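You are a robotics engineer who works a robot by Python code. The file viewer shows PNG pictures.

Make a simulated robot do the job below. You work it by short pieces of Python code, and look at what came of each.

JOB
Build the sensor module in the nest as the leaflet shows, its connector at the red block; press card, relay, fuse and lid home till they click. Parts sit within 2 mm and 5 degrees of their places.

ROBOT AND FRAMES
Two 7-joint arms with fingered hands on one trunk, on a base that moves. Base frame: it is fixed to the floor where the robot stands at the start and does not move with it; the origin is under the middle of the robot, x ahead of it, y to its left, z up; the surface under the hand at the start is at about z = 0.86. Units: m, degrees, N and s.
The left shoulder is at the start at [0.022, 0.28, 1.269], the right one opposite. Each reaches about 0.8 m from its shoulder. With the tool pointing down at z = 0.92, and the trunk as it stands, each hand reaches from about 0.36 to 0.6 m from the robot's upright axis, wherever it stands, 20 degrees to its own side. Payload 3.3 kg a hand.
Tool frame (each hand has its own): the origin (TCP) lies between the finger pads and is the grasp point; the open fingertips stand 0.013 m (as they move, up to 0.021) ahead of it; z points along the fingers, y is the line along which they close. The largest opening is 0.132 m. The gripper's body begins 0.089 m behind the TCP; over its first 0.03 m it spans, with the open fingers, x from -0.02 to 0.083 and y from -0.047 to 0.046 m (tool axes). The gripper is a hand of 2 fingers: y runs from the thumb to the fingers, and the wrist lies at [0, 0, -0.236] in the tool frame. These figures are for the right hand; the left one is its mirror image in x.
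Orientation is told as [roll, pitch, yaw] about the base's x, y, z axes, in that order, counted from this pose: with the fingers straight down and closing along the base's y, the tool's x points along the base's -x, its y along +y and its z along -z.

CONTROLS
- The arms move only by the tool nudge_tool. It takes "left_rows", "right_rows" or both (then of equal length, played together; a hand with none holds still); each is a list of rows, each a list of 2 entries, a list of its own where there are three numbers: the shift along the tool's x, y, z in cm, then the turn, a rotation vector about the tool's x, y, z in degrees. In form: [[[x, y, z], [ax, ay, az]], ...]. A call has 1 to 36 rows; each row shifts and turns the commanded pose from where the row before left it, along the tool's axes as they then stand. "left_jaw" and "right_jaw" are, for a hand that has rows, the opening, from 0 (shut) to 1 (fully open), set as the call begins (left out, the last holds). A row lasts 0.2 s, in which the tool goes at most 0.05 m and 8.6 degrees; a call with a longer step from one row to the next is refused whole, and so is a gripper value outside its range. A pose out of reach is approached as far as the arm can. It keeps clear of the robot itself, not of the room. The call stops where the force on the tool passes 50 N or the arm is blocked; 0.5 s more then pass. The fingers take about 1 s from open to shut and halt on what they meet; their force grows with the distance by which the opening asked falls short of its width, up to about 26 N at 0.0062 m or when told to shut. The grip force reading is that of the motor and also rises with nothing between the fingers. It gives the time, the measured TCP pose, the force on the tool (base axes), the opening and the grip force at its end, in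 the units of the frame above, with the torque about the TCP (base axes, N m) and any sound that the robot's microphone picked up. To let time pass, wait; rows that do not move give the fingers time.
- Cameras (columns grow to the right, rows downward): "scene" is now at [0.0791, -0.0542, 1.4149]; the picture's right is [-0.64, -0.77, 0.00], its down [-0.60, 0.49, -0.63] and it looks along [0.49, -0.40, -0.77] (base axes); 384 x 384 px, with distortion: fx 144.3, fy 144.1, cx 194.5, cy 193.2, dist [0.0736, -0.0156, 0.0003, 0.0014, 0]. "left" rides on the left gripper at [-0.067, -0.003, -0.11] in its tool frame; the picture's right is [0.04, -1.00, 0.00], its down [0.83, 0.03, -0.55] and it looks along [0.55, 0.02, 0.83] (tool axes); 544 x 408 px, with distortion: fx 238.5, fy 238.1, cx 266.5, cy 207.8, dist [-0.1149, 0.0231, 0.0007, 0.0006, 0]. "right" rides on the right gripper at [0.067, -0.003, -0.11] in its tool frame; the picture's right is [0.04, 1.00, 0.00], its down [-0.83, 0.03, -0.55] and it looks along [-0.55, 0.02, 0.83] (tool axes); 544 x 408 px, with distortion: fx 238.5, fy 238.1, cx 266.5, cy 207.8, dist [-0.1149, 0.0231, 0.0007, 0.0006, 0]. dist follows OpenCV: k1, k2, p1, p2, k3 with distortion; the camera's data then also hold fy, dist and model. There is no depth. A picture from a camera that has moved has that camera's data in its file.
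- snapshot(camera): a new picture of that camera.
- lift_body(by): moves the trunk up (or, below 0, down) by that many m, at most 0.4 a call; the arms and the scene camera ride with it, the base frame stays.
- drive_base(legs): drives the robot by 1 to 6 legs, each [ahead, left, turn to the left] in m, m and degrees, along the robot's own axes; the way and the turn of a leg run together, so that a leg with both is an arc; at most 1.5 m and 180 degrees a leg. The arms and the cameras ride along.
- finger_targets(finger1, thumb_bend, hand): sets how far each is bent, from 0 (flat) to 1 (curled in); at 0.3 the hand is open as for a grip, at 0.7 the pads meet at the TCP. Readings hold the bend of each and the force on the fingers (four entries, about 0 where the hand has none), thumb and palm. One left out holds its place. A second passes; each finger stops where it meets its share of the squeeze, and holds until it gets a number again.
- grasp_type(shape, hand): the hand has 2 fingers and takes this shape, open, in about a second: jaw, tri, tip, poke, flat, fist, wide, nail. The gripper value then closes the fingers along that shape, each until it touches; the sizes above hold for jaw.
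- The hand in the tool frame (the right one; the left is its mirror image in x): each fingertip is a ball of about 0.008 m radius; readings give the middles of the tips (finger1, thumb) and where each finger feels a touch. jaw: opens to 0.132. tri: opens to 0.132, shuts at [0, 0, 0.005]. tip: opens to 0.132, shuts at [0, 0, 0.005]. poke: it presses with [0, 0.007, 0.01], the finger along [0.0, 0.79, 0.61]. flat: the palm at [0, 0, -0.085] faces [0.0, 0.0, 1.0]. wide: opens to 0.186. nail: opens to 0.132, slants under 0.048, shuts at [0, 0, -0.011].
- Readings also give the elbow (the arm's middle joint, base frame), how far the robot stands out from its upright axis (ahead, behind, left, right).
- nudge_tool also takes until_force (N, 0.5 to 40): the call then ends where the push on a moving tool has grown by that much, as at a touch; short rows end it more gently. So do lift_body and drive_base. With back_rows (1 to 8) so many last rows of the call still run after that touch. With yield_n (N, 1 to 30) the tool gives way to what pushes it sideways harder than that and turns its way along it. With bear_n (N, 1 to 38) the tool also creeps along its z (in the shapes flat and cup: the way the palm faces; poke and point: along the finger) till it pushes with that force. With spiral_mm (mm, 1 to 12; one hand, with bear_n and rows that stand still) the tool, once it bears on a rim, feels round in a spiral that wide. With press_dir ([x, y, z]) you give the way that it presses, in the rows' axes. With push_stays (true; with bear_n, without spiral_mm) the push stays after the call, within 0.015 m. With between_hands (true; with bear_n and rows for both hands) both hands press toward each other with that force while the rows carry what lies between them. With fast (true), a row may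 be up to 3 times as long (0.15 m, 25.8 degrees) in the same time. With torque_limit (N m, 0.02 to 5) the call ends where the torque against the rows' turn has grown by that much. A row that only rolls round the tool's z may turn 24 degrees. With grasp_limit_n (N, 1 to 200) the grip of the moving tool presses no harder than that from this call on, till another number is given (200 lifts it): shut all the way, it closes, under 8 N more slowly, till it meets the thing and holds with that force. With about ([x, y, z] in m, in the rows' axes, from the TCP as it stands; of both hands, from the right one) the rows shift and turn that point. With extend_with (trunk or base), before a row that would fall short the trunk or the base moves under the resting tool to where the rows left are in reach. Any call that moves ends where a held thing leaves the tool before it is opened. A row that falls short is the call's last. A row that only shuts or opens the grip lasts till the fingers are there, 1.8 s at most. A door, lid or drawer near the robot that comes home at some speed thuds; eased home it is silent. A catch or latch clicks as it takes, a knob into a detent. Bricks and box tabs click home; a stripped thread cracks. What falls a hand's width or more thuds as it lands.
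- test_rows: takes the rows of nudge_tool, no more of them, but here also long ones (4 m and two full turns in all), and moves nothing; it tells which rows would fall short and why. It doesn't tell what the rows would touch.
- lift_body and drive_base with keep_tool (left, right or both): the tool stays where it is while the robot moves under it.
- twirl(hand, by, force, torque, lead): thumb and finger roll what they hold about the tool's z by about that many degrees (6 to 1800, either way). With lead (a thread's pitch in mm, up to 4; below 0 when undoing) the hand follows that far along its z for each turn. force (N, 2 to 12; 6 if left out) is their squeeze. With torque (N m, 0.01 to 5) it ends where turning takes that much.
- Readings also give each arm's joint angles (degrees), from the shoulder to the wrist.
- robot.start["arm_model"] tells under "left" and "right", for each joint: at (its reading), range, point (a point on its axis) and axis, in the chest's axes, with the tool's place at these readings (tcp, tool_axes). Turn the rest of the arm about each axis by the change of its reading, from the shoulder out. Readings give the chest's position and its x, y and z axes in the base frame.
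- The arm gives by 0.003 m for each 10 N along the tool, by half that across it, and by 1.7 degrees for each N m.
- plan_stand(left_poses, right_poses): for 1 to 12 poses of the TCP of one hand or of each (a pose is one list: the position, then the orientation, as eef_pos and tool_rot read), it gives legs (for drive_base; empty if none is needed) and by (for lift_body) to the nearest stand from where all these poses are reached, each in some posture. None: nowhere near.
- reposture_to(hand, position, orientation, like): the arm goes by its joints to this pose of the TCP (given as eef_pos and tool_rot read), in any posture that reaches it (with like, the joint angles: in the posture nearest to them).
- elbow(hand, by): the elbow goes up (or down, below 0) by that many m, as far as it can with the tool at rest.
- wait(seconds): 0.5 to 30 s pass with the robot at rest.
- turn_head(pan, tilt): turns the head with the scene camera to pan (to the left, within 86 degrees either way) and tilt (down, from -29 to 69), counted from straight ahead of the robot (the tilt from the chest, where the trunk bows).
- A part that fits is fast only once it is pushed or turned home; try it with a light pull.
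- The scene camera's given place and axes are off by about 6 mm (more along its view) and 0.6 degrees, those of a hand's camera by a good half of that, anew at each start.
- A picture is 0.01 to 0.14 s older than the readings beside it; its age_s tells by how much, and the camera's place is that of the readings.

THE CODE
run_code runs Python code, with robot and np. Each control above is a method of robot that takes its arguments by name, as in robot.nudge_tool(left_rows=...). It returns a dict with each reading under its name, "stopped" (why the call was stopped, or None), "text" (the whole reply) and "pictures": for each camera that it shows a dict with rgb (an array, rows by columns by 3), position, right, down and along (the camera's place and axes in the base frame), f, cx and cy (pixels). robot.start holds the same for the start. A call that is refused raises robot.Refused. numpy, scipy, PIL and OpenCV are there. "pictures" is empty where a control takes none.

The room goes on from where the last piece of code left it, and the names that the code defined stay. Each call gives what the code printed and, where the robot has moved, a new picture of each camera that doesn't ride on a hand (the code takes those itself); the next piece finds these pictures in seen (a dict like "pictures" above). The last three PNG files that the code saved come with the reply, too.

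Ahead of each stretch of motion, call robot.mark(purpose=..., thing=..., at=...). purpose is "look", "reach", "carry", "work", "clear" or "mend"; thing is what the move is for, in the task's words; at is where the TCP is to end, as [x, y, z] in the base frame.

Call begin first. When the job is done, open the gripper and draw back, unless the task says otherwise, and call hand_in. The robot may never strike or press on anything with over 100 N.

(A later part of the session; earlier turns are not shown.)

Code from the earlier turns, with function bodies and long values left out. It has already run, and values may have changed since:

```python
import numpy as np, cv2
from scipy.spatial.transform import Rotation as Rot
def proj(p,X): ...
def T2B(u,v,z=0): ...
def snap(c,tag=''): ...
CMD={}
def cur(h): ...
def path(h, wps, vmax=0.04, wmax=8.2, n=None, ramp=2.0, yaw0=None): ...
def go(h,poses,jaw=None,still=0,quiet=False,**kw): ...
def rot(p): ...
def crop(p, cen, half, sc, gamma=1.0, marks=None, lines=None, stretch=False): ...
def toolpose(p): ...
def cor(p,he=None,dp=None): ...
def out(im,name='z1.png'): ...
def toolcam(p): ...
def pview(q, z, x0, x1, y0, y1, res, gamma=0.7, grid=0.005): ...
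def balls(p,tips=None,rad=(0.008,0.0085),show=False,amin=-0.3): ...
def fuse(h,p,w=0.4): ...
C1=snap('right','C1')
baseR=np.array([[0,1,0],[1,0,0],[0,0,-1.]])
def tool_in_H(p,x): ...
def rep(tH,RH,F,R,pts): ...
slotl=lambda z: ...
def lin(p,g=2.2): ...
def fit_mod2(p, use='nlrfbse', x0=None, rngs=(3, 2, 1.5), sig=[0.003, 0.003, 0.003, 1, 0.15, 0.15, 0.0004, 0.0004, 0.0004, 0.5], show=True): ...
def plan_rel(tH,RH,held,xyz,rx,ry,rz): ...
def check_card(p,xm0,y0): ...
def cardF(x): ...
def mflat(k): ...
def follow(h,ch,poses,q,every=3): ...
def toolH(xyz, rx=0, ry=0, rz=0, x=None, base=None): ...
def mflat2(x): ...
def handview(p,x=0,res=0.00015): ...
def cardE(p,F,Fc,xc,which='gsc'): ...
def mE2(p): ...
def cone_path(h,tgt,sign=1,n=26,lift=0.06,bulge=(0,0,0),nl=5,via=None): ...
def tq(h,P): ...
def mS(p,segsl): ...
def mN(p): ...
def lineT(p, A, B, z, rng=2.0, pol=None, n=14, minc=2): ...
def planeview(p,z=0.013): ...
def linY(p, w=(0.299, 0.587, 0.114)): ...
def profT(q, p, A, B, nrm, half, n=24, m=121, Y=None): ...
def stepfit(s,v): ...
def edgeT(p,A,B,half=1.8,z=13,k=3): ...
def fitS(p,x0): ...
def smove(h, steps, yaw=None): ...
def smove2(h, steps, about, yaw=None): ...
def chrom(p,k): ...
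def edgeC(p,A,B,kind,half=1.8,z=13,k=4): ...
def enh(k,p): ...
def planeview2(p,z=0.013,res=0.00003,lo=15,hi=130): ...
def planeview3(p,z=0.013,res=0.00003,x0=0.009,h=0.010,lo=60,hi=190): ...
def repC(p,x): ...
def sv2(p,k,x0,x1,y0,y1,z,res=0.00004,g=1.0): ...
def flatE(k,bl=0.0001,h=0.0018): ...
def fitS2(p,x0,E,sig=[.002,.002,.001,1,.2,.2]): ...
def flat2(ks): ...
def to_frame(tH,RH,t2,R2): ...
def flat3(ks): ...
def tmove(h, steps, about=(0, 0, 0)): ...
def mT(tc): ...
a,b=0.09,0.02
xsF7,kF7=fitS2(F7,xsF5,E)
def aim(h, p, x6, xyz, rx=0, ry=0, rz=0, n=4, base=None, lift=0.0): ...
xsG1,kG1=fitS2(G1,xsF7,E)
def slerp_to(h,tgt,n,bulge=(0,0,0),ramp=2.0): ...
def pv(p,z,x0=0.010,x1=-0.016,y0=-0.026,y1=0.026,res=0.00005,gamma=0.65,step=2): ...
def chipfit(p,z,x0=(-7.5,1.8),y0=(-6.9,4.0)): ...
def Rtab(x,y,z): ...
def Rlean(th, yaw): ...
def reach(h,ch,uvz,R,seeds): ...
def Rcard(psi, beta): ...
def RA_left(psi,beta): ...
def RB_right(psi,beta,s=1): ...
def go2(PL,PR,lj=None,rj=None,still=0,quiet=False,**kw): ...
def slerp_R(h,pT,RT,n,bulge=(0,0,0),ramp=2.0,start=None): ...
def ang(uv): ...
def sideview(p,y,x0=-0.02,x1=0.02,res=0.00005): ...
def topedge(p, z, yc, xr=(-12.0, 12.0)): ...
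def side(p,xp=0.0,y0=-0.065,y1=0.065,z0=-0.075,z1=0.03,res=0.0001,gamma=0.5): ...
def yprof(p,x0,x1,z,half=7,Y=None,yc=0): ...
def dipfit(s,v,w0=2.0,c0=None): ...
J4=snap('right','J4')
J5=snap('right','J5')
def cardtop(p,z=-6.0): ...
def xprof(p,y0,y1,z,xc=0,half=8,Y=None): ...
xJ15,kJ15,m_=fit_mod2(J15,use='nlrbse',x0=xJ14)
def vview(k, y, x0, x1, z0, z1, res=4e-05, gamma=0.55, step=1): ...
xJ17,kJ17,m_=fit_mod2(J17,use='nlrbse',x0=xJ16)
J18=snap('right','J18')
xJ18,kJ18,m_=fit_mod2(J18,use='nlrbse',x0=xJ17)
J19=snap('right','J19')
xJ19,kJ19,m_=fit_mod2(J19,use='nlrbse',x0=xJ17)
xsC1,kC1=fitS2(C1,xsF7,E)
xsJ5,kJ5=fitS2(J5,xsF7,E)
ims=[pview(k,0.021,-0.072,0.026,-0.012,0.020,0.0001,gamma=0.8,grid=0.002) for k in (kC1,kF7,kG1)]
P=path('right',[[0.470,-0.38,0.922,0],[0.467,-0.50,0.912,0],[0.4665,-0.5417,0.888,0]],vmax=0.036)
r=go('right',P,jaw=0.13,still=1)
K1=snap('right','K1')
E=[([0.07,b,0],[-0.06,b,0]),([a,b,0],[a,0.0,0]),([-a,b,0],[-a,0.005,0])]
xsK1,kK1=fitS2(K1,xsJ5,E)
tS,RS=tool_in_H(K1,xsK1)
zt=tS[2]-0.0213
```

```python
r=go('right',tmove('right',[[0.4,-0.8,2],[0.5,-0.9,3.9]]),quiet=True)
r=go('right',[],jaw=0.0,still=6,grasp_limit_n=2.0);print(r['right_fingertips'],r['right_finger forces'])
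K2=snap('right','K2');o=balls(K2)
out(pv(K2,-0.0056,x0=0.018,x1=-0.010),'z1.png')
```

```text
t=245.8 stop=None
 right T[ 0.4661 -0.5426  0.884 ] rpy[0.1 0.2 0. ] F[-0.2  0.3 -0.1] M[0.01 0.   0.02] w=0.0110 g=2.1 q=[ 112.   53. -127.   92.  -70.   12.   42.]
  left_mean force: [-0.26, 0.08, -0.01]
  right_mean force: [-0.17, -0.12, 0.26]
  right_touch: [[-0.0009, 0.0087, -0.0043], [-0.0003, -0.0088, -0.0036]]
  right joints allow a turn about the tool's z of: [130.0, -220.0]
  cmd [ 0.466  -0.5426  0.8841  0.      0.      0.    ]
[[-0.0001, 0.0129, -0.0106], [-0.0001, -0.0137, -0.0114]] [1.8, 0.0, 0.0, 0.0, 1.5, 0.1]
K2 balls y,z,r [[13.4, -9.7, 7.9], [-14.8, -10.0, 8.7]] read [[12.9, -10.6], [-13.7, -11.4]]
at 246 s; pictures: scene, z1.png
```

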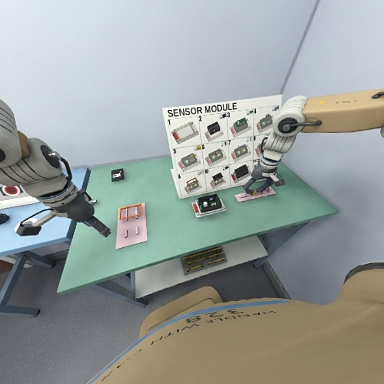

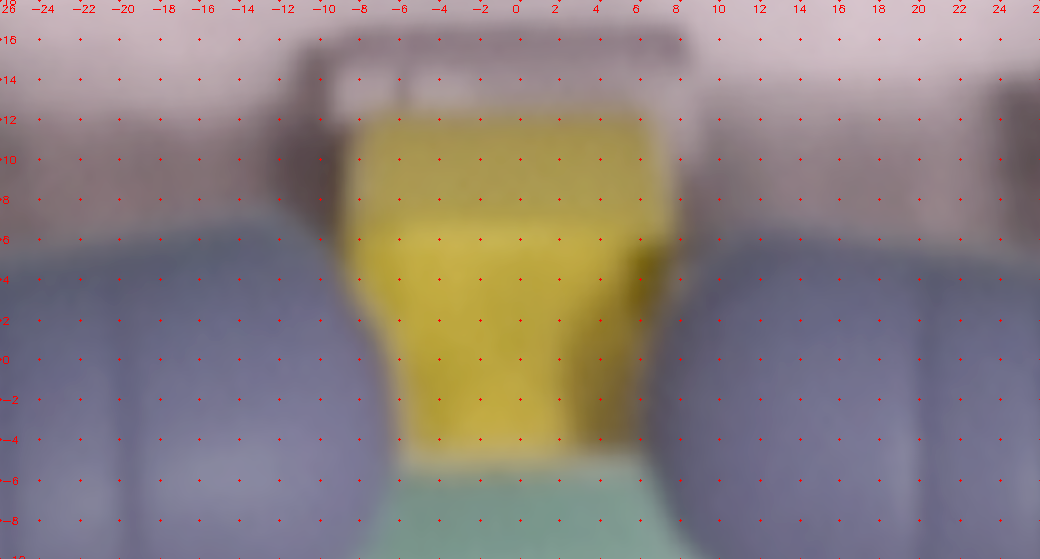

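```python
r=go('right',[],still=4,bear_n=4);print(r['right_fingertips'],r['right_finger forces'])
K3=snap('right','K3')
r=go('right',tmove('right',[[0,0,-1.2],[0,0,-2.6],[0,0,-4.5]]),still=2);print(r['right_fingertips'],r['right_finger forces'])
K4=snap('right','K4')
out(np.vstack([pv(k,-0.0056,x0=0.018,x1=-0.008,res=0.00006) for k in (K3,K4)]),'z1.png')
```

```text
t=246.8 stop=None
 right T[ 0.4667 -0.544   0.8823] rpy[0.1 0.2 0. ] F[-0.2  1.2  4.8] M[-0.02 -0.01  0.01] w=0.0115 g=2.0 q=[ 112.   53. -127.   91.  -69.   12.   42.]
  left_mean force: [0.12, -0.09, 0.05]
  right_mean force: [-0.03, 1.02, 2.82]
  right_touch: [[-0.0003, 0.0081, -0.0048], [0.0001, -0.0083, -0.0043]]
  right joints allow a turn about the tool's z of: [130.0, -220.0]
  cmd [ 0.4667 -0.544   0.8823  0.1     0.2     0.    ]
[[0.0001, 0.0132, -0.0115], [0.0008, -0.0137, -0.0123]] [4.4, 0.0, 0.1, 0.0, 3.0, 0.0]
t=247.9 stop=None
 right T[ 0.4659 -0.5421  0.883 ] rpy[0.1 0.2 0. ] F[0.1 0.  0.5] M[ 0.01 -0.02 -0.02] w=0.0112 g=1.5 q=[ 112.   53. -127.   92.  -70.   12.   42.]
  left_mean force: [-0.22, -0.08, 0.31]
  right_mean force: [-0.23, 0.42, -0.24]
  right_touch: [[-0.0006, 0.0088, -0.0038], [0.0008, -0.0079, -0.004]]
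  right joints allow a turn about the tool's z of: [130.0, -220.0]
  cmd [ 0.4668 -0.544   0.8868  0.1     0.2     0.    ]
[[0.0001, 0.0132, -0.0115], [-0.0006, -0.0138, -0.0109]] [2.1, 0.1, 0.0, 0.0, 1.3, 0.0]
at 248 s; pictures: scene, z1.png
```

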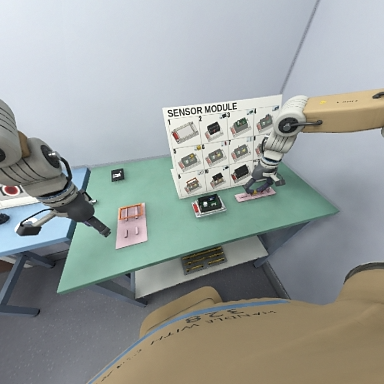

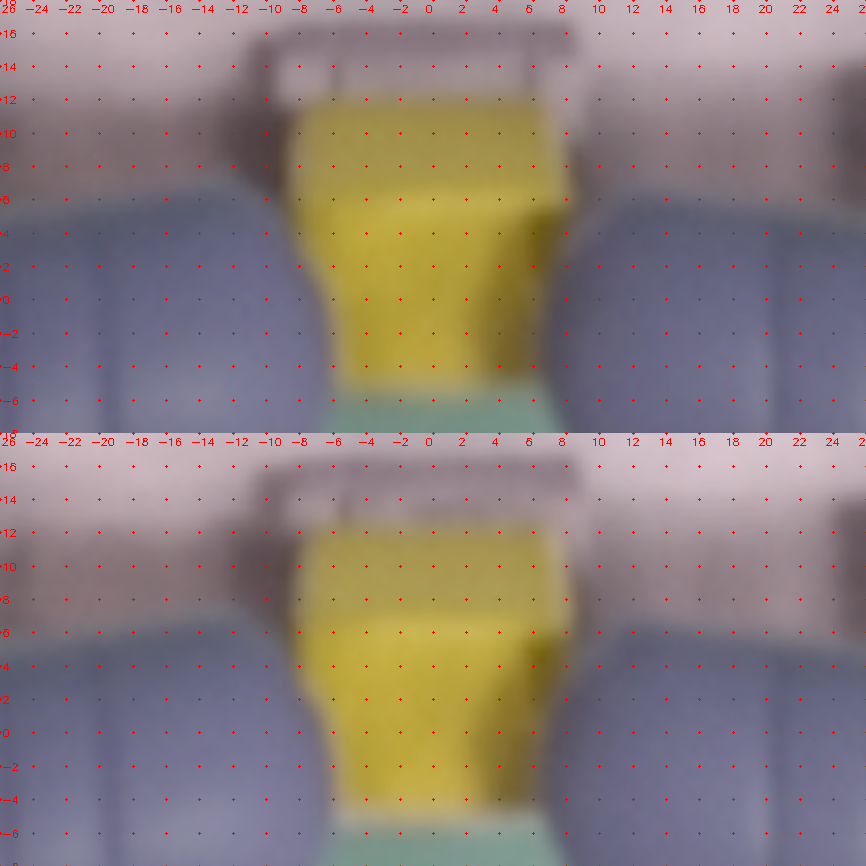

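```python
import inspect, time
print(cur('right'))
```

```text
[ 0.4667558  -0.54396029  0.88679997  0.1         0.2         0.        ]
at 248 s; pictures: none, as the robot has not moved
```

```python
fuse('right',K4)
robot.mark(purpose='carry',thing='relay',at=list(T2B(0.447,-0.351,0.90)))
c=cur('right')
r=go('right',[(T2B(c[0],c[1],c[2]+d),CMD['right'][1]) for d in (0.0015,0.003,0.005,0.007)])
print(r['right_touch'] if 'right_touch' in r else [k for k in r.keys() if 'right' in k])
K5=snap('right','K5')
```

```text
act [0.466, -0.5426, 0.8848, 0.0853, 0.2018, -0.028] diff [-0.7, 1.4, -2.0, -0.0, 0.0, -0.0]
t=249.3 stop=None
 right T[ 0.4668 -0.5426  0.8908] rpy[0.1 0.2 0. ] F[-0.4  1.1 -0.3] M[0.03 0.02 0.02] w=0.0111 g=1.4 q=[ 113.   53. -126.   92.  -71.   12.   42.]
  right_touch: [[0.0004, 0.0092, -0.004], [0.0007, -0.0084, -0.0046]]
  right joints allow a turn about the tool's z of: [130.0, -220.0]
  cmd [ 0.466  -0.5426  0.8918  0.0853  0.2018 -0.028 ]
[[0.0004, 0.0092, -0.004], [0.0007, -0.0084, -0.0046]]
at 249 s; pictures: scene
```

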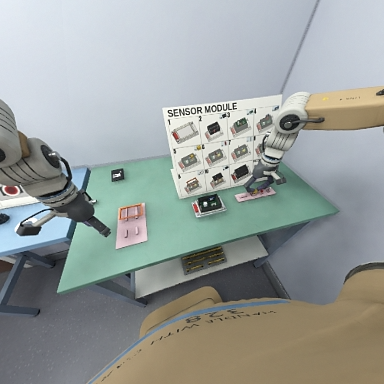

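```python
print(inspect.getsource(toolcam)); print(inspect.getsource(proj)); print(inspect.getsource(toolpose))
cen=proj(toolcam(K5),np.array([0,0,0.003]))
print(cen)
a=crop(K4,cen,(70,60),5,0.7)[0];b=crop(K5,cen,(70,60),5,0.7)[0]
out(np.hstack([a,b]))
```

```text
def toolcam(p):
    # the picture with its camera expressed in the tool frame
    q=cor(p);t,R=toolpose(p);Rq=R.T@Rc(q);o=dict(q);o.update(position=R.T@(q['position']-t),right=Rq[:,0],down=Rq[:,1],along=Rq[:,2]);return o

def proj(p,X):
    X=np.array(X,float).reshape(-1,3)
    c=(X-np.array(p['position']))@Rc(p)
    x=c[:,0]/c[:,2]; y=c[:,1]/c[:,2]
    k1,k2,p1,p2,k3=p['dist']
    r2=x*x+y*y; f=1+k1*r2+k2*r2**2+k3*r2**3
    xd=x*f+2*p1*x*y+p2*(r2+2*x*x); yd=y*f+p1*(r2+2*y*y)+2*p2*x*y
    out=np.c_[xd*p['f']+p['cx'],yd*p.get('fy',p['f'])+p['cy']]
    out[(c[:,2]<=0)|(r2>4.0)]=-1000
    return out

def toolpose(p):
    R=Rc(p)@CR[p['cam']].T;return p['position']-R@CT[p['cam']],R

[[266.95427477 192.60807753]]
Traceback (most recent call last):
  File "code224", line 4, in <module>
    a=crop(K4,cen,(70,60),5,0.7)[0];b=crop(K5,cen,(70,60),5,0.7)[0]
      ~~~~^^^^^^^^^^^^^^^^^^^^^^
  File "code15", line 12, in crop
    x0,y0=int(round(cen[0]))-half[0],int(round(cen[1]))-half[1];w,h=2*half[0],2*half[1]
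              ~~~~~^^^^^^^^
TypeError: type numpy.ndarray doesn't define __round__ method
at 249 s; pictures: none, as the robot has not moved
```

```python
cen=cen[0]
a=crop(K4,cen,(70,60),5,0.7)[0];b=crop(K5,cen,(70,60),5,0.7)[0]
out(np.hstack([a,b]))
```

```text
at 249 s; pictures: z1.png
```

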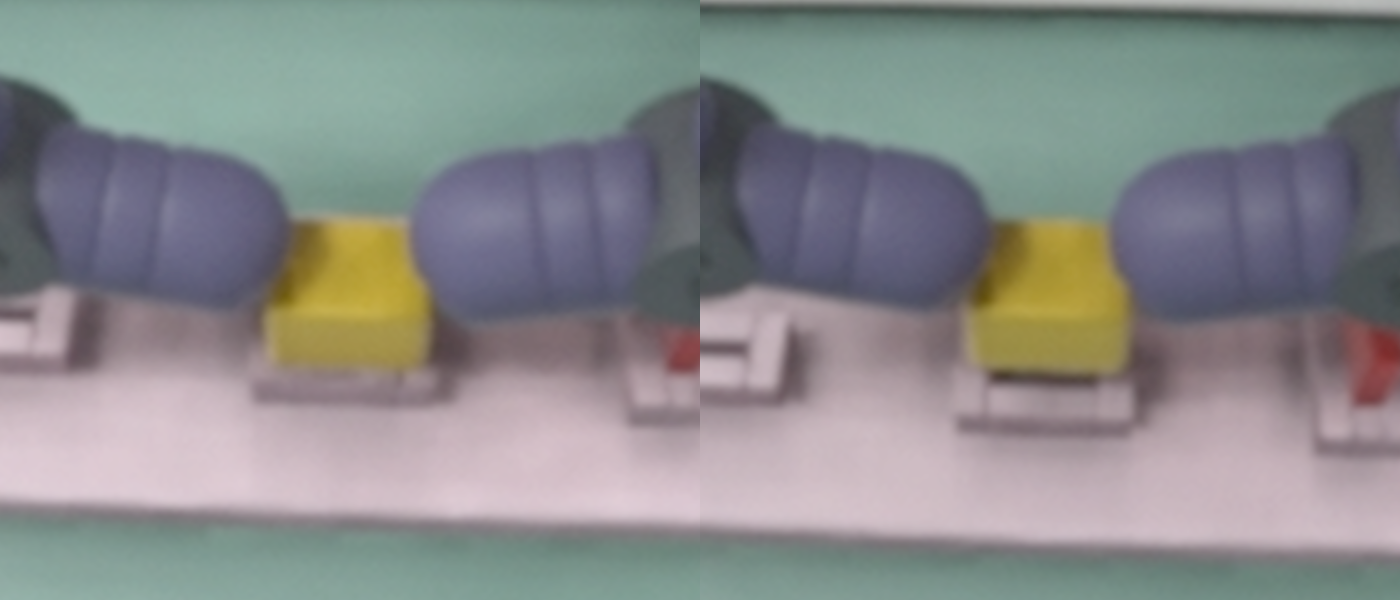

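```python
a=pv(K5,-0.005,x0=0.012,x1=-0.020,y0=-0.016,y1=0.016,res=0.00005);b=pv(K4,-0.005,x0=0.012,x1=-0.020,y0=-0.016,y1=0.016,res=0.00005)
out(np.hstack([b,a]))
print(toolcam(K5)['position'])
```

```text
[ 0.0661676  -0.00299594 -0.10880707]
at 249 s; pictures: z1.png
```

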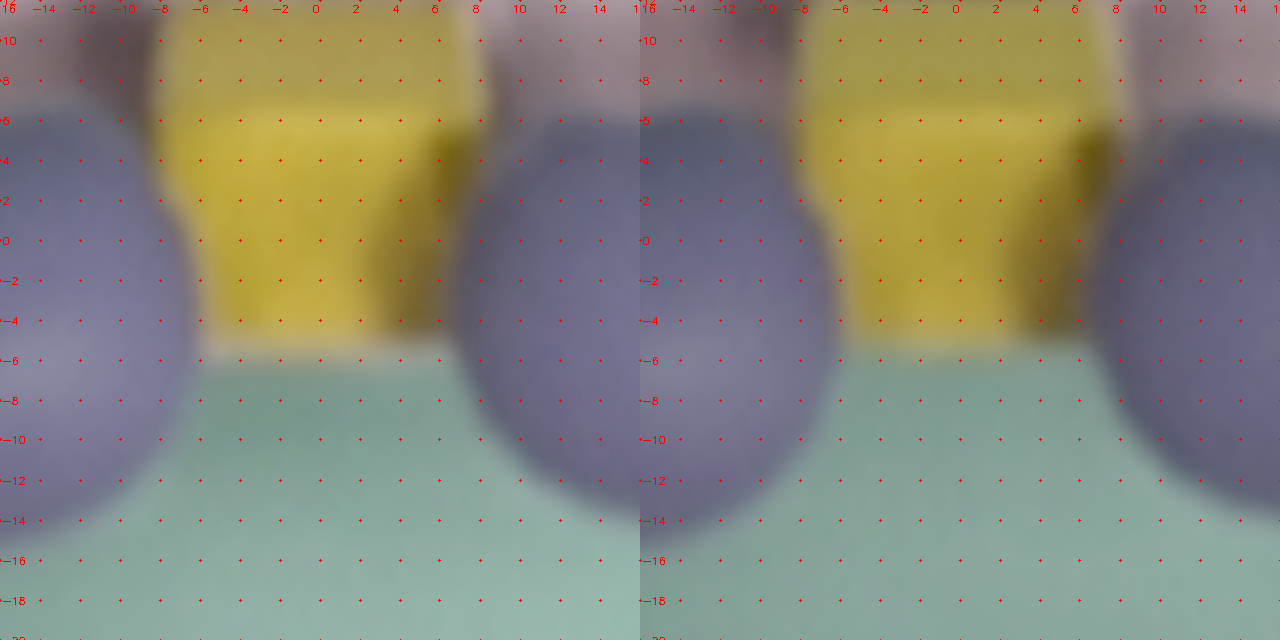

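```python
fuse('right',K5)
robot.mark(purpose='carry',thing='relay',at=list(T2B(0.4475,-0.3505,0.90)))
P=path('right',[[0.4665,-0.5426,0.905,0],[0.464,-0.52,0.928,0],[0.452,-0.40,0.936,0],[0.4477,-0.355,0.926,0],[0.4477,-0.3505,0.9135,0]],vmax=0.022,ramp=3)
print(len(P))
r=go('right',P,still=1)
K6=snap('right','K6')
x,k,m=fit_mod2(K6,use='nlrbe',x0=xJ19);xK6=x
tH,RH=tool_in_H(K6,x);print(tH*1000,Rot.from_matrix(RH@baseR.T).as_euler('xyz',degrees=True))
out(crop(K6,cen,(130,100),4,0.7)[0])
```

```text
act [0.4664, -0.5426, 0.8914, 0.0911, 0.1588, -0.0226] diff [0.4, -0.0, -0.4, 0.0, -0.0, 0.0]
14
t=253.3 stop=None
 right T[ 0.4461 -0.351   0.914 ] rpy[0.1 0.2 0. ] F[-0.8  0.2  0.3] M[-0.01  0.01 -0.02] w=0.0111 g=2.4 q=[ 112.   29. -117.  104.  -70.   14.   78.]
  right_touch: [[0.0016, 0.0089, -0.0042], [0.0009, -0.0086, -0.0045]]
  right joints allow a turn about the tool's z of: [90.0, -260.0]
  cmd [ 0.4477 -0.3505  0.9135  0.      0.      0.    ]
fit u=0.4569(0.0001) v=-0.3336(0.0001) z=0.9024(0.0003) yaw=90.2007(0.2239) roll=-0.0824(0.3029) pitch=-0.0750(0.2951) bx=0.0005(0.0003) by=0.0016(0.0007) bz=0.0004(0.0008) byaw=0.0779(0.8663) medres 0.13 n=77
[-17.02464881  11.07746478  12.36125634] [ 0.27049885  0.05795051 -0.28932544]
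at 253 s; pictures: scene, z1.png
```

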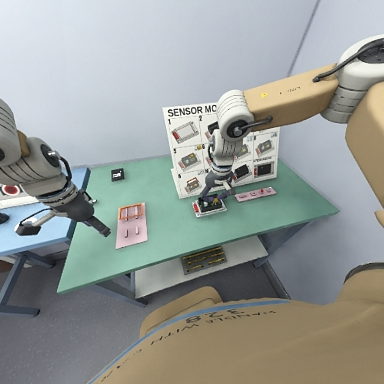

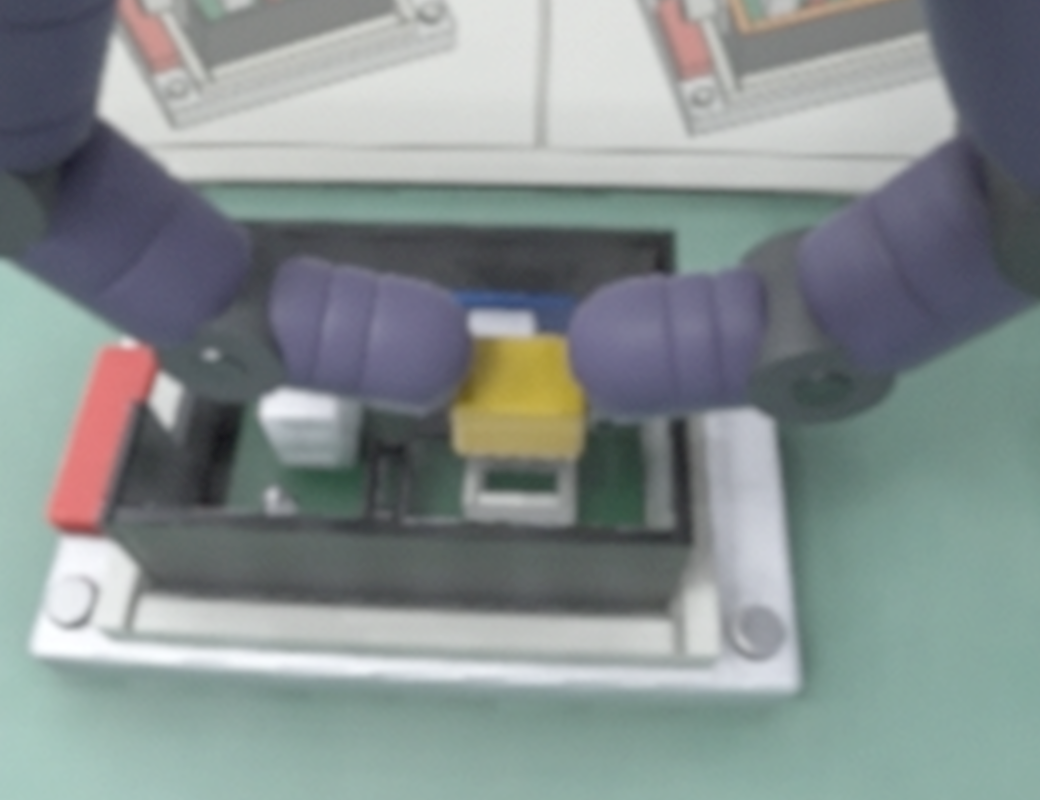

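```python
a=crop(K5,cen+[0,-5],(36,36),9,0.7)[0];b=crop(K6,cen+[0,-5],(36,36),9,0.7)[0]
out(np.hstack([a,b]))
a=pv(K5,-0.005,x0=0.018,x1=-0.010,y0=-0.014,y1=0.014,res=0.00005);b=pv(K6,-0.005,x0=0.018,x1=-0.010,y0=-0.014,y1=0.014,res=0.00005)
out(np.hstack([a,b]),'z2.png')
```

```text
at 253 s; pictures: z1.png, z2.png
```

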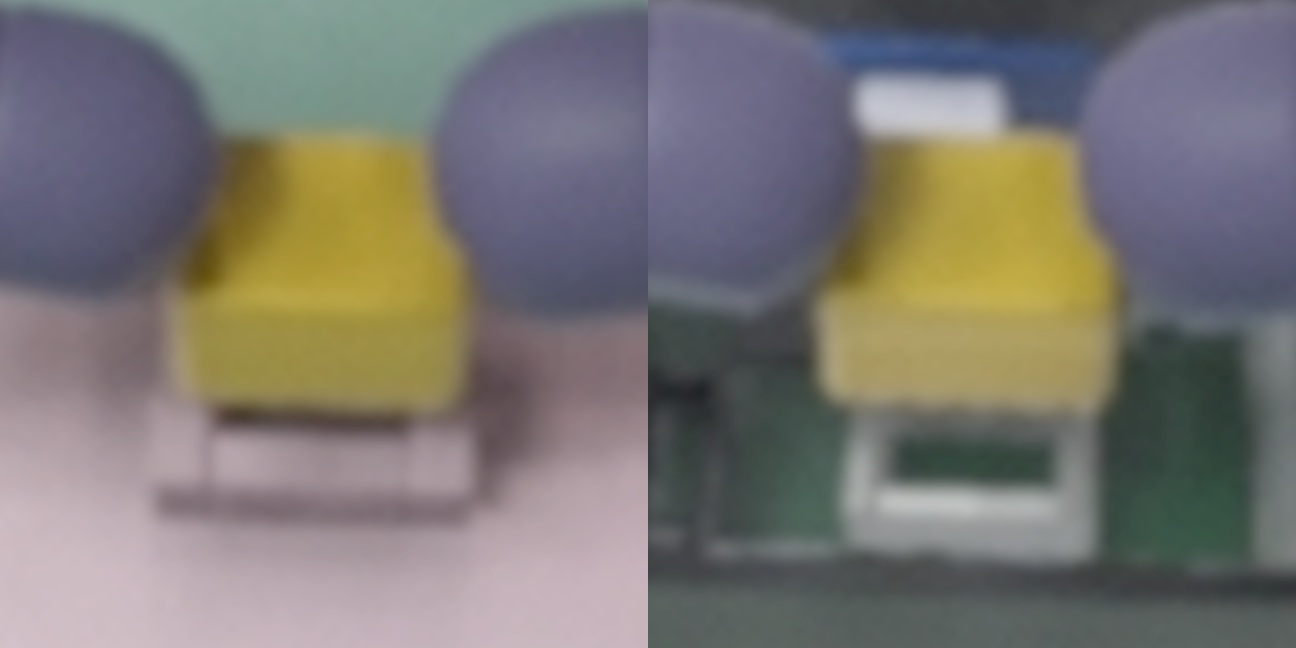

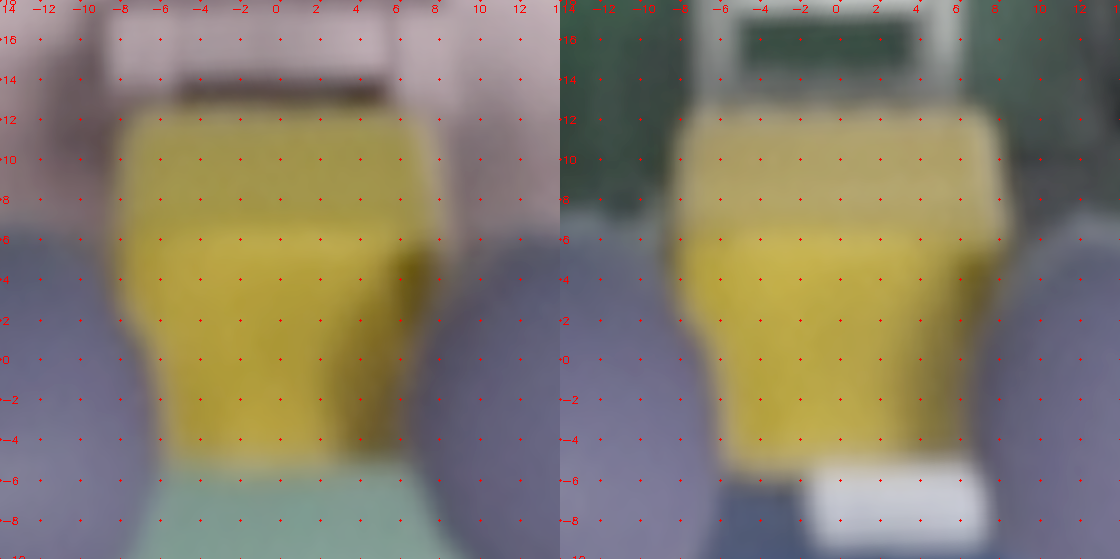

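```python
x,k,m=fit_mod2(K6,use='nlrbse',x0=xJ19);xK6=x;kK6=k
tH,RH=tool_in_H(K6,x);print(tH*1000)
im=pview(k,-0.0155,-0.030,0.012,-0.002,0.022,0.00004,0.7,0.002)
out(im)
```

```text
fit u=0.4569(0.0001) v=-0.3336(0.0001) z=0.9024(0.0003) yaw=90.1747(0.2204) roll=-0.1007(0.2984) pitch=-0.0019(0.2756) bx=0.0002(0.0003) by=0.0020(0.0007) bz=0.0011(0.0008) byaw=0.2443(0.8390) medres 0.14 n=85
[-17.04391109  11.03979184  12.27063986]
at 253 s; pictures: z1.png
```

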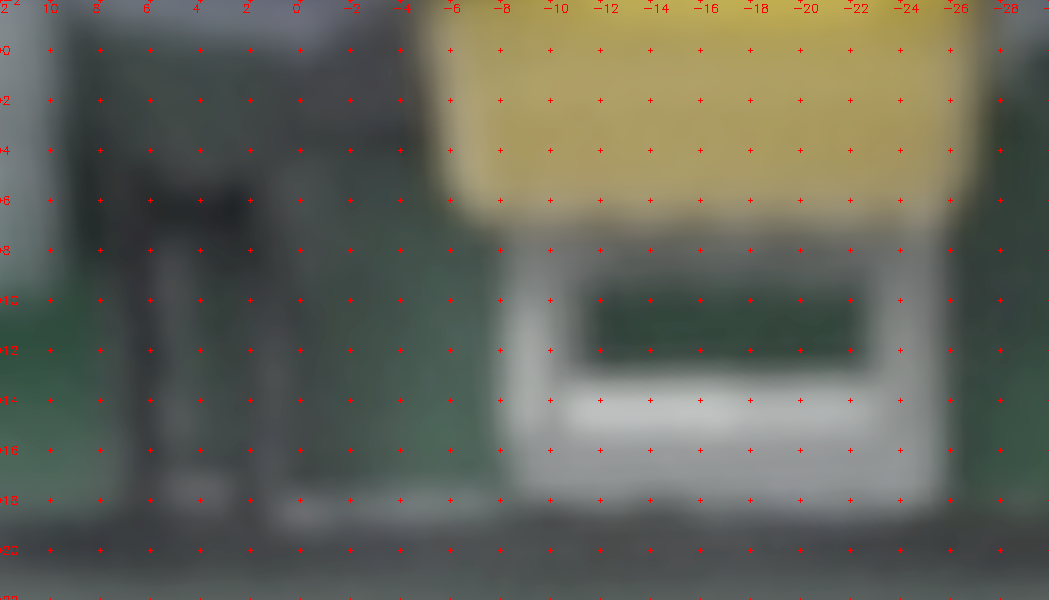

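```python
fuse('right',K6)
r=go('right',aim('right',K6,xK6,[-17.0,8.9,3.0],n=4),still=1)
K7=snap('right','K7')
x,k,m=fit_mod2(K7,use='nlrbe',x0=xK6);xK7=x
tH,RH=tool_in_H(K7,x);print(tH*1000,Rot.from_matrix(RH@baseR.T).as_euler('xyz',degrees=True))
out(pview(k,-0.0155,-0.030,0.012,-0.002,0.022,0.00004,0.7,0.002))
out(crop(K7,cen+[0,-5],(50,36),9,0.7)[0],'z2.png')
```

```text
act [0.4467, -0.3507, 0.914, 0.0353, 0.1165, -0.0266] diff [-1.0, -0.2, 0.5, 0.0, 0.1, -0.0]
t=254.6 stop=None
 right T[ 0.4497 -0.3511  0.9039] rpy[-0.1 -0.2  0.5] F[-0.1 -0.4  0. ] M[-0.03  0.    0.02] w=0.0111 g=1.9 q=[ 111.   29. -117.  103.  -69.   12.   77.]
  right_touch: [[0.0012, 0.0091, -0.0037], [0.0009, -0.0079, -0.0042]]
  right joints allow a turn about the tool's z of: [100.0, -260.0]
  cmd [ 0.4489 -0.3507  0.9047  0.0193 -0.1727  0.2366]
fit u=0.4569(0.0001) v=-0.3336(0.0001) z=0.9028(0.0002) yaw=90.3078(0.2241) roll=-0.1306(0.2932) pitch=0.0430(0.2736) bx=0.0001(0.0003) by=0.0005(0.0007) bz=0.0012(0.0007) byaw=-0.3759(1.0100) medres 0.19 n=85
[-16.59892245   7.95027351   2.27318433] [-0.107474   -0.05155476  0.12743254]
at 255 s; pictures: scene, z1.png, z2.png
```

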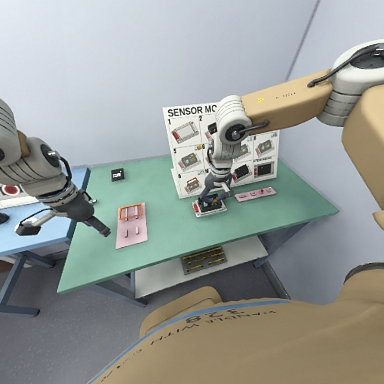

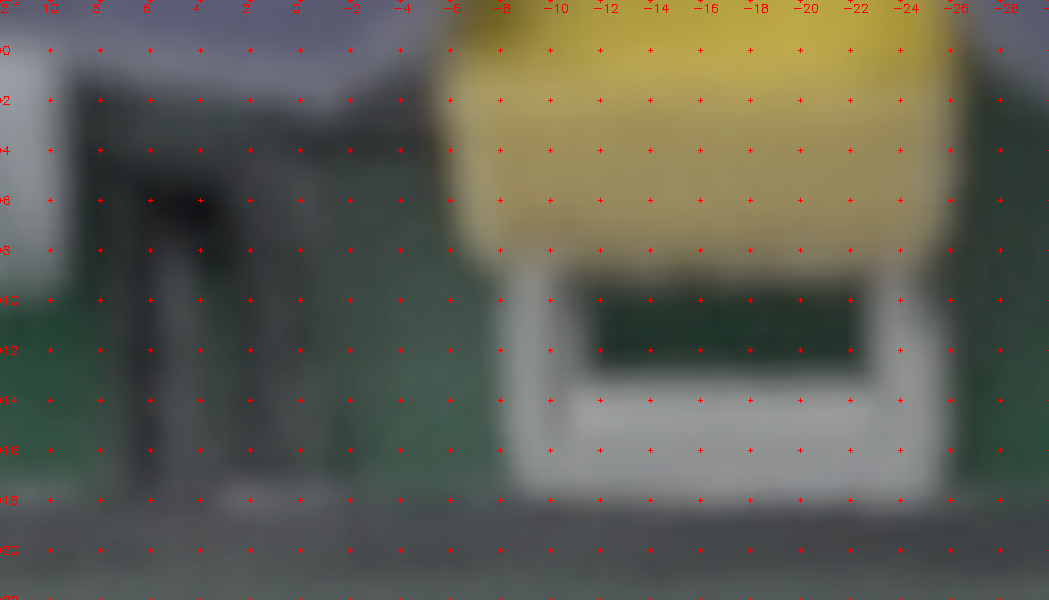

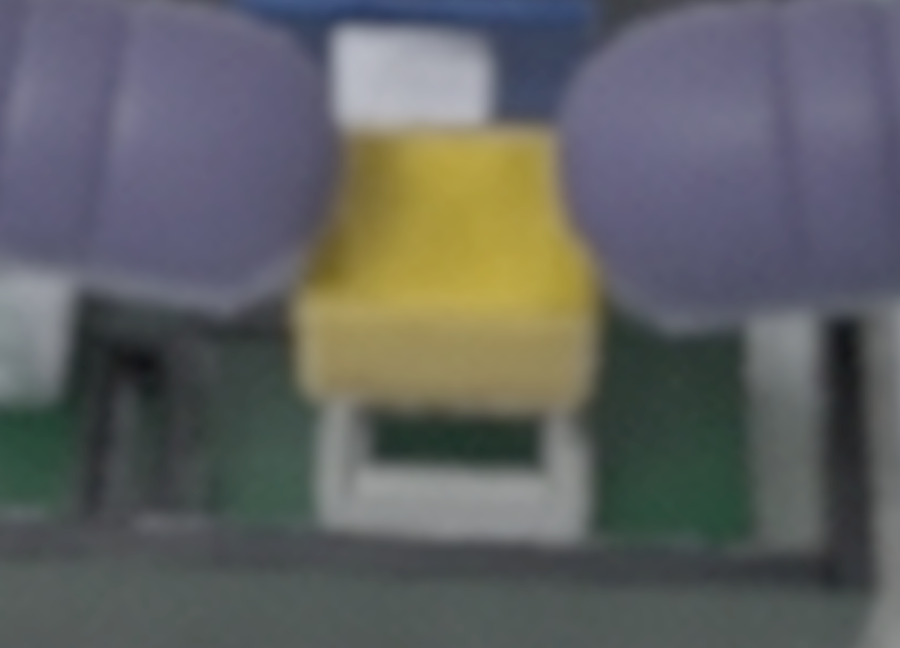

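```python
fuse('right',K7)
tH,RH=tool_in_H(K7,xK7)
p0,R0_=CMD['right']
def Hstep(h,p,x6,xyz):
    tH,RH=tool_in_H(p,x6);p0,Rr=CMD[h]
    return (p0+Rr@(RH.T@(np.array(xyz)/1000-tH)),Rr)
P=[Hstep('right',K7,xK7,q) for q in ([-16.9,8.7,1.8],[-17.0,8.9,0.6],[-17.0,8.9,-0.8],[-17.0,8.9,-2.0],[-17.0,8.9,-2.8])]
r=go('right',P,still=1,until_force=2.5)
K8=snap('right','K8')
x,k,m=fit_mod2(K8,use='nlrbe',x0=xK7);xK8=x
tH,RH=tool_in_H(K8,x);print(tH*1000,Rot.from_matrix(RH@baseR.T).as_euler('xyz',degrees=True))
out(pview(k,-0.0155,-0.030,0.012,-0.002,0.022,0.00004,0.7,0.002))
out(crop(K8,cen+[0,-5],(50,36),9,0.7)[0],'z2.png')
```

```text
act [0.4491, -0.3507, 0.9046, -0.0198, -0.2005, 0.3752] diff [0.3, -0.0, -0.1, -0.0, -0.0, 0.1]
t=256.4 stop=stopped in row 6 (right hand): the force on the tool changed by as much as was asked; the commanded pose now lies on the row's line, as far along as the tool got
 right T[ 0.4481 -0.3517  0.899 ] rpy[-0.2 -0.2  0.5] F[-1.8  0.1  1.6] M[-0.05 -0.02  0.03] w=0.0112 g=1.8 q=[ 110.   29. -118.  103.  -69.   11.   77.]
  right_touch: [[-0.0004, 0.0085, -0.0022], [-0.0001, -0.014, -0.0044]]
  right joints allow a turn about the tool's z of: [100.0, -260.0]
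  stopped in row 6 (right hand): the force on the tool changed by as much as was asked; the commanded pose now lies on the row's line, as far along as the tool got
  cmd [ 0.4481 -0.3517  0.899  -0.2    -0.2     0.5   ]
fit u=0.4553(0.0001) v=-0.3350(0.0001) z=0.9047(0.0002) yaw=90.3636(0.2624) roll=-0.0513(0.3260) pitch=-0.0265(0.2881) bx=0.0008(0.0003) by=0.0001(0.0007) bz=0.0016(0.0008) byaw=2.6664(1.0280) medres 0.26 n=87
[-15.83485066   8.26546487  -4.94796364] [-0.13234091  0.10124126  0.02777309]
at 256 s; pictures: scene, z1.png, z2.png
```

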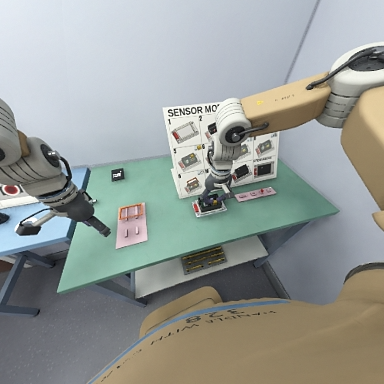

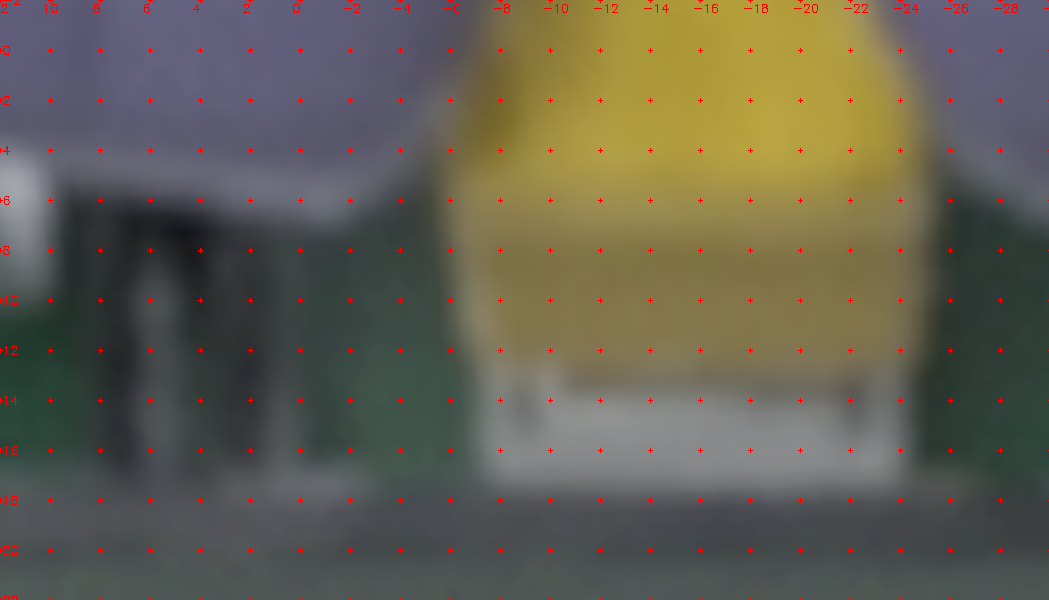

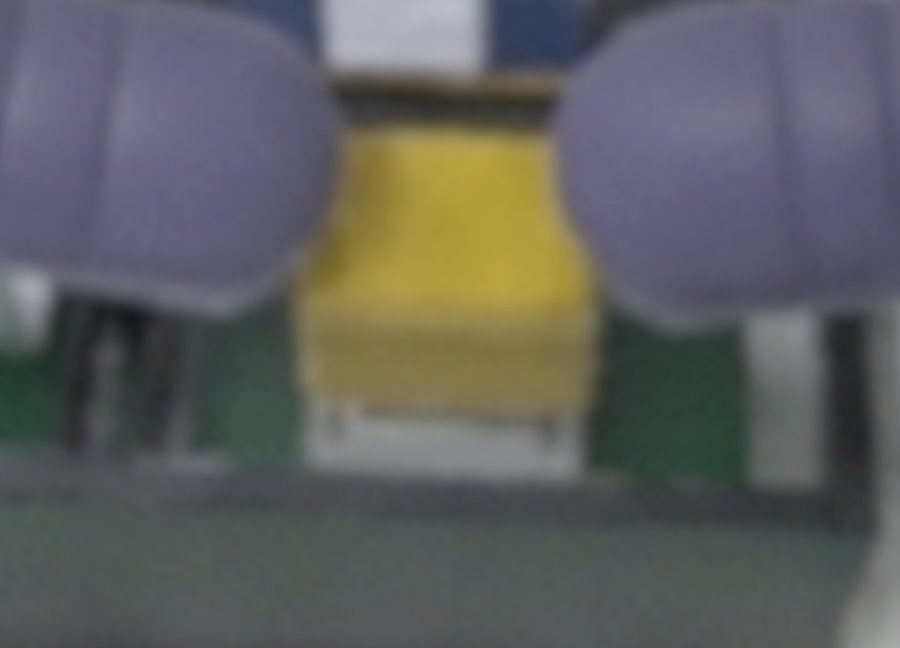

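```python
robot.mark(purpose='work',thing='relay',at=list(T2B(0.4478,-0.3505,0.899)))
p0,Rr=CMD['right'];c=cur('right')
P=[(T2B(c[0],c[1],c[2]+d),Rr) for d in (0.0005,0.001,0.001,0.003,0.006,0.007)]
r=go('right',P,jaw=0.135,grasp_limit_n=9)
K9=snap('right','K9')
x,k,m=fit_mod2(K9,use='nlrbe',x0=xK7);xK9=x
tH,RH=tool_in_H(K9,x);print(tH*1000,Rot.from_matrix(RH@baseR.T).as_euler('xyz',degrees=True))
out(pview(k,0.0,-0.032,0.0,-0.002,0.026,0.00004,0.7,0.002))
out(crop(K9,cen+[0,-5],(50,36),9,0.7)[0],'z2.png')
```

```text
t=258.7 stop=None
 right T[ 0.4472 -0.3522  0.9079] rpy[-0.1 -0.2  0.5] F[-0.1  0.5  0.3] M[-0.02  0.    0.  ] w=0.0170 g=0.1 q=[ 111.   29. -117.  103.  -69.   12.   78.]
  right joints allow a turn about the tool's z of: [100.0, -260.0]
  cmd [ 0.4481 -0.3517  0.906  -0.2    -0.2     0.5   ]
fit u=0.4560(0.0002) v=-0.3350(0.0001) z=0.9041(0.0003) yaw=91.9691(0.3084) roll=-0.0327(0.3439) pitch=-3.5138(0.5066) bx=-0.0007(0.0002) by=0.0005(0.0005) bz=0.0013(0.0007) byaw=-1.0078(0.6541) medres 0.20 n=84
[-15.20203191   8.86409097   3.42396416] [-0.34967832  3.52426089 -1.54836174]
at 259 s; pictures: scene, z1.png, z2.png
```

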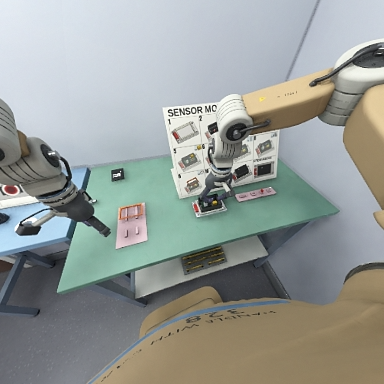

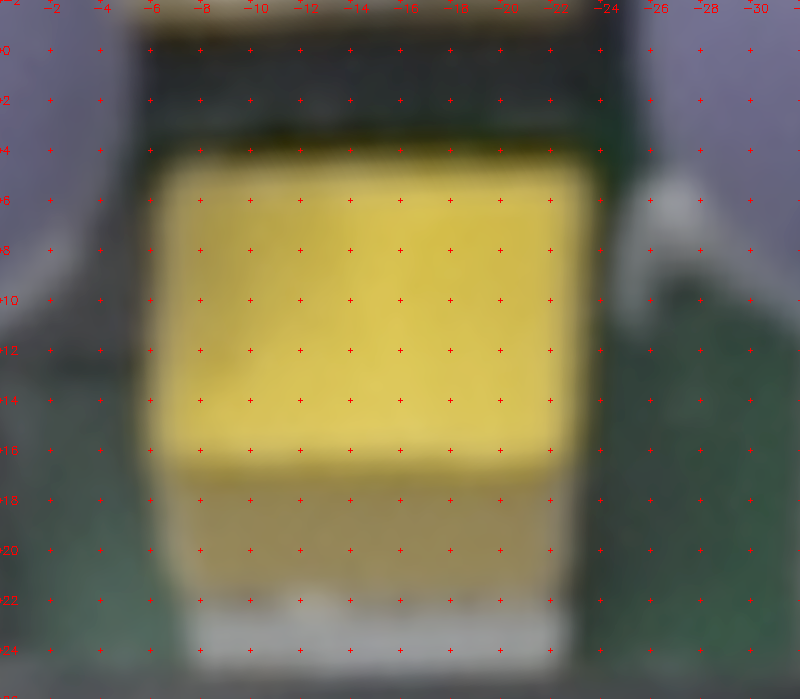

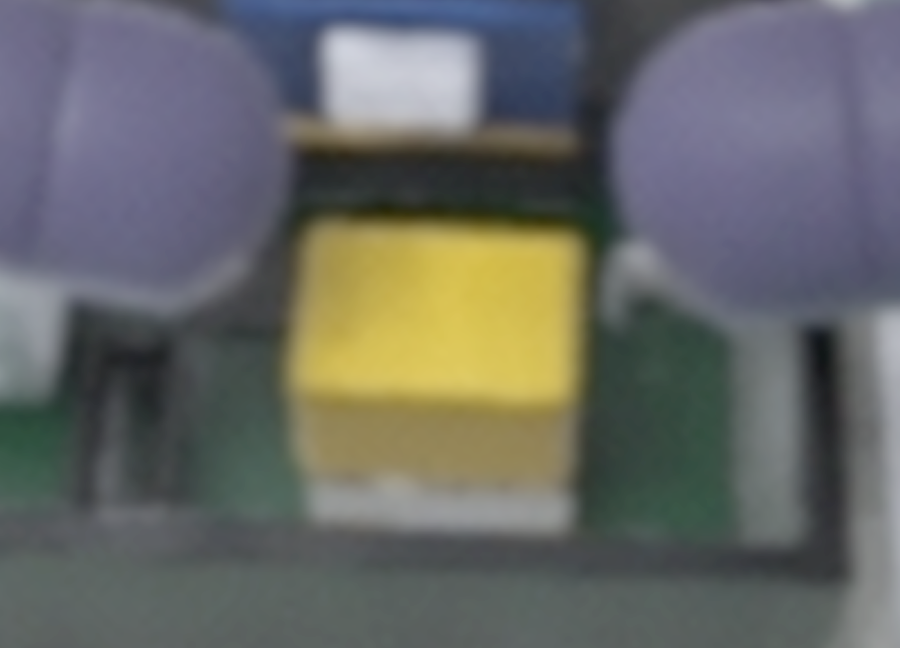

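```python
x0=np.array(xK7).copy();x0[:3]=[0.4556,-0.335,0.9035]
x,k,m=fit_mod2(K9,use='nlrbe',x0=x0,sig=[.003,.003,.002,1,.05,.05,.0003,.0003,.0003,0.3]);xK9=x
tH,RH=tool_in_H(K9,x);print(tH*1000,Rot.from_matrix(RH@baseR.T).as_euler('xyz',degrees=True))
L=[proj(cor(K9),np.linspace(e[1],e[2],8)) for e in m(x)]
a=crop(K9,cen+[0,-5],(110,70),5,0.7,lines=L)[0];b=crop(K7,cen+[0,-5],(110,70),5,0.7)[0]
out(np.vstack([a,b]))
```

```text
fit u=0.4555(0.0001) v=-0.3349(0.0001) z=0.9053(0.0002) yaw=90.2580(0.2108) roll=-0.1249(0.1001) pitch=0.0587(0.1030) bx=0.0004(0.0003) by=0.0008(0.0006) bz=0.0011(0.0006) byaw=-1.8895(0.9113) medres 0.21 n=83
[-15.80811614   7.96440287   1.27973885] [-0.16272317 -0.04821565  0.16358261]
at 259 s; pictures: z1.png
```

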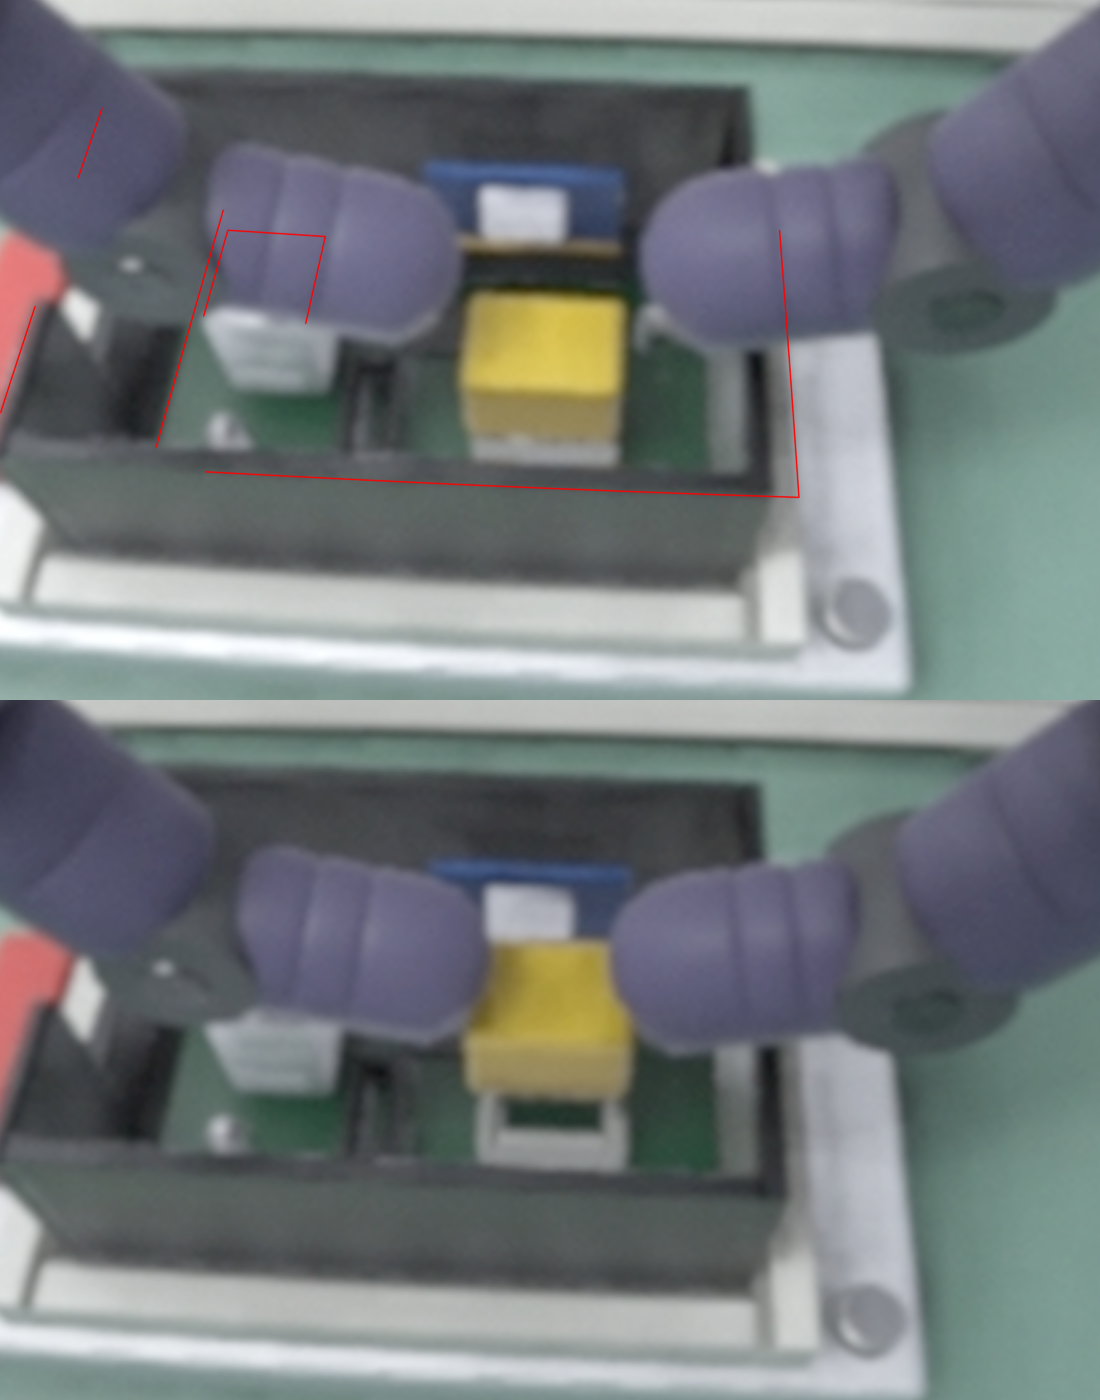

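```python
x,k,m=fit_mod2(K9,use='nlrfe',x0=xK7,rngs=(1.8,1.5,1.2));xK9=x
tH,RH=tool_in_H(K9,x);print(tH*1000,Rot.from_matrix(RH@baseR.T).as_euler('xyz',degrees=True))
out(pview(k,0.0,-0.032,0.0,-0.002,0.026,0.00004,0.7,0.002))
```

```text
fit u=0.4569(0.0001) v=-0.3330(0.0001) z=0.9025(0.0002) yaw=90.3660(0.2186) roll=-1.4055(0.2989) pitch=0.0923(0.2936) bx=-0.0000(0.0003) by=0.0005(0.0008) bz=0.0012(0.0008) byaw=-0.3016(0.5977) medres 0.16 n=78
[-17.60608304   9.31108484   4.23508898] [ 1.11793667 -0.08284632  0.05369557]
at 259 s; pictures: z1.png
```

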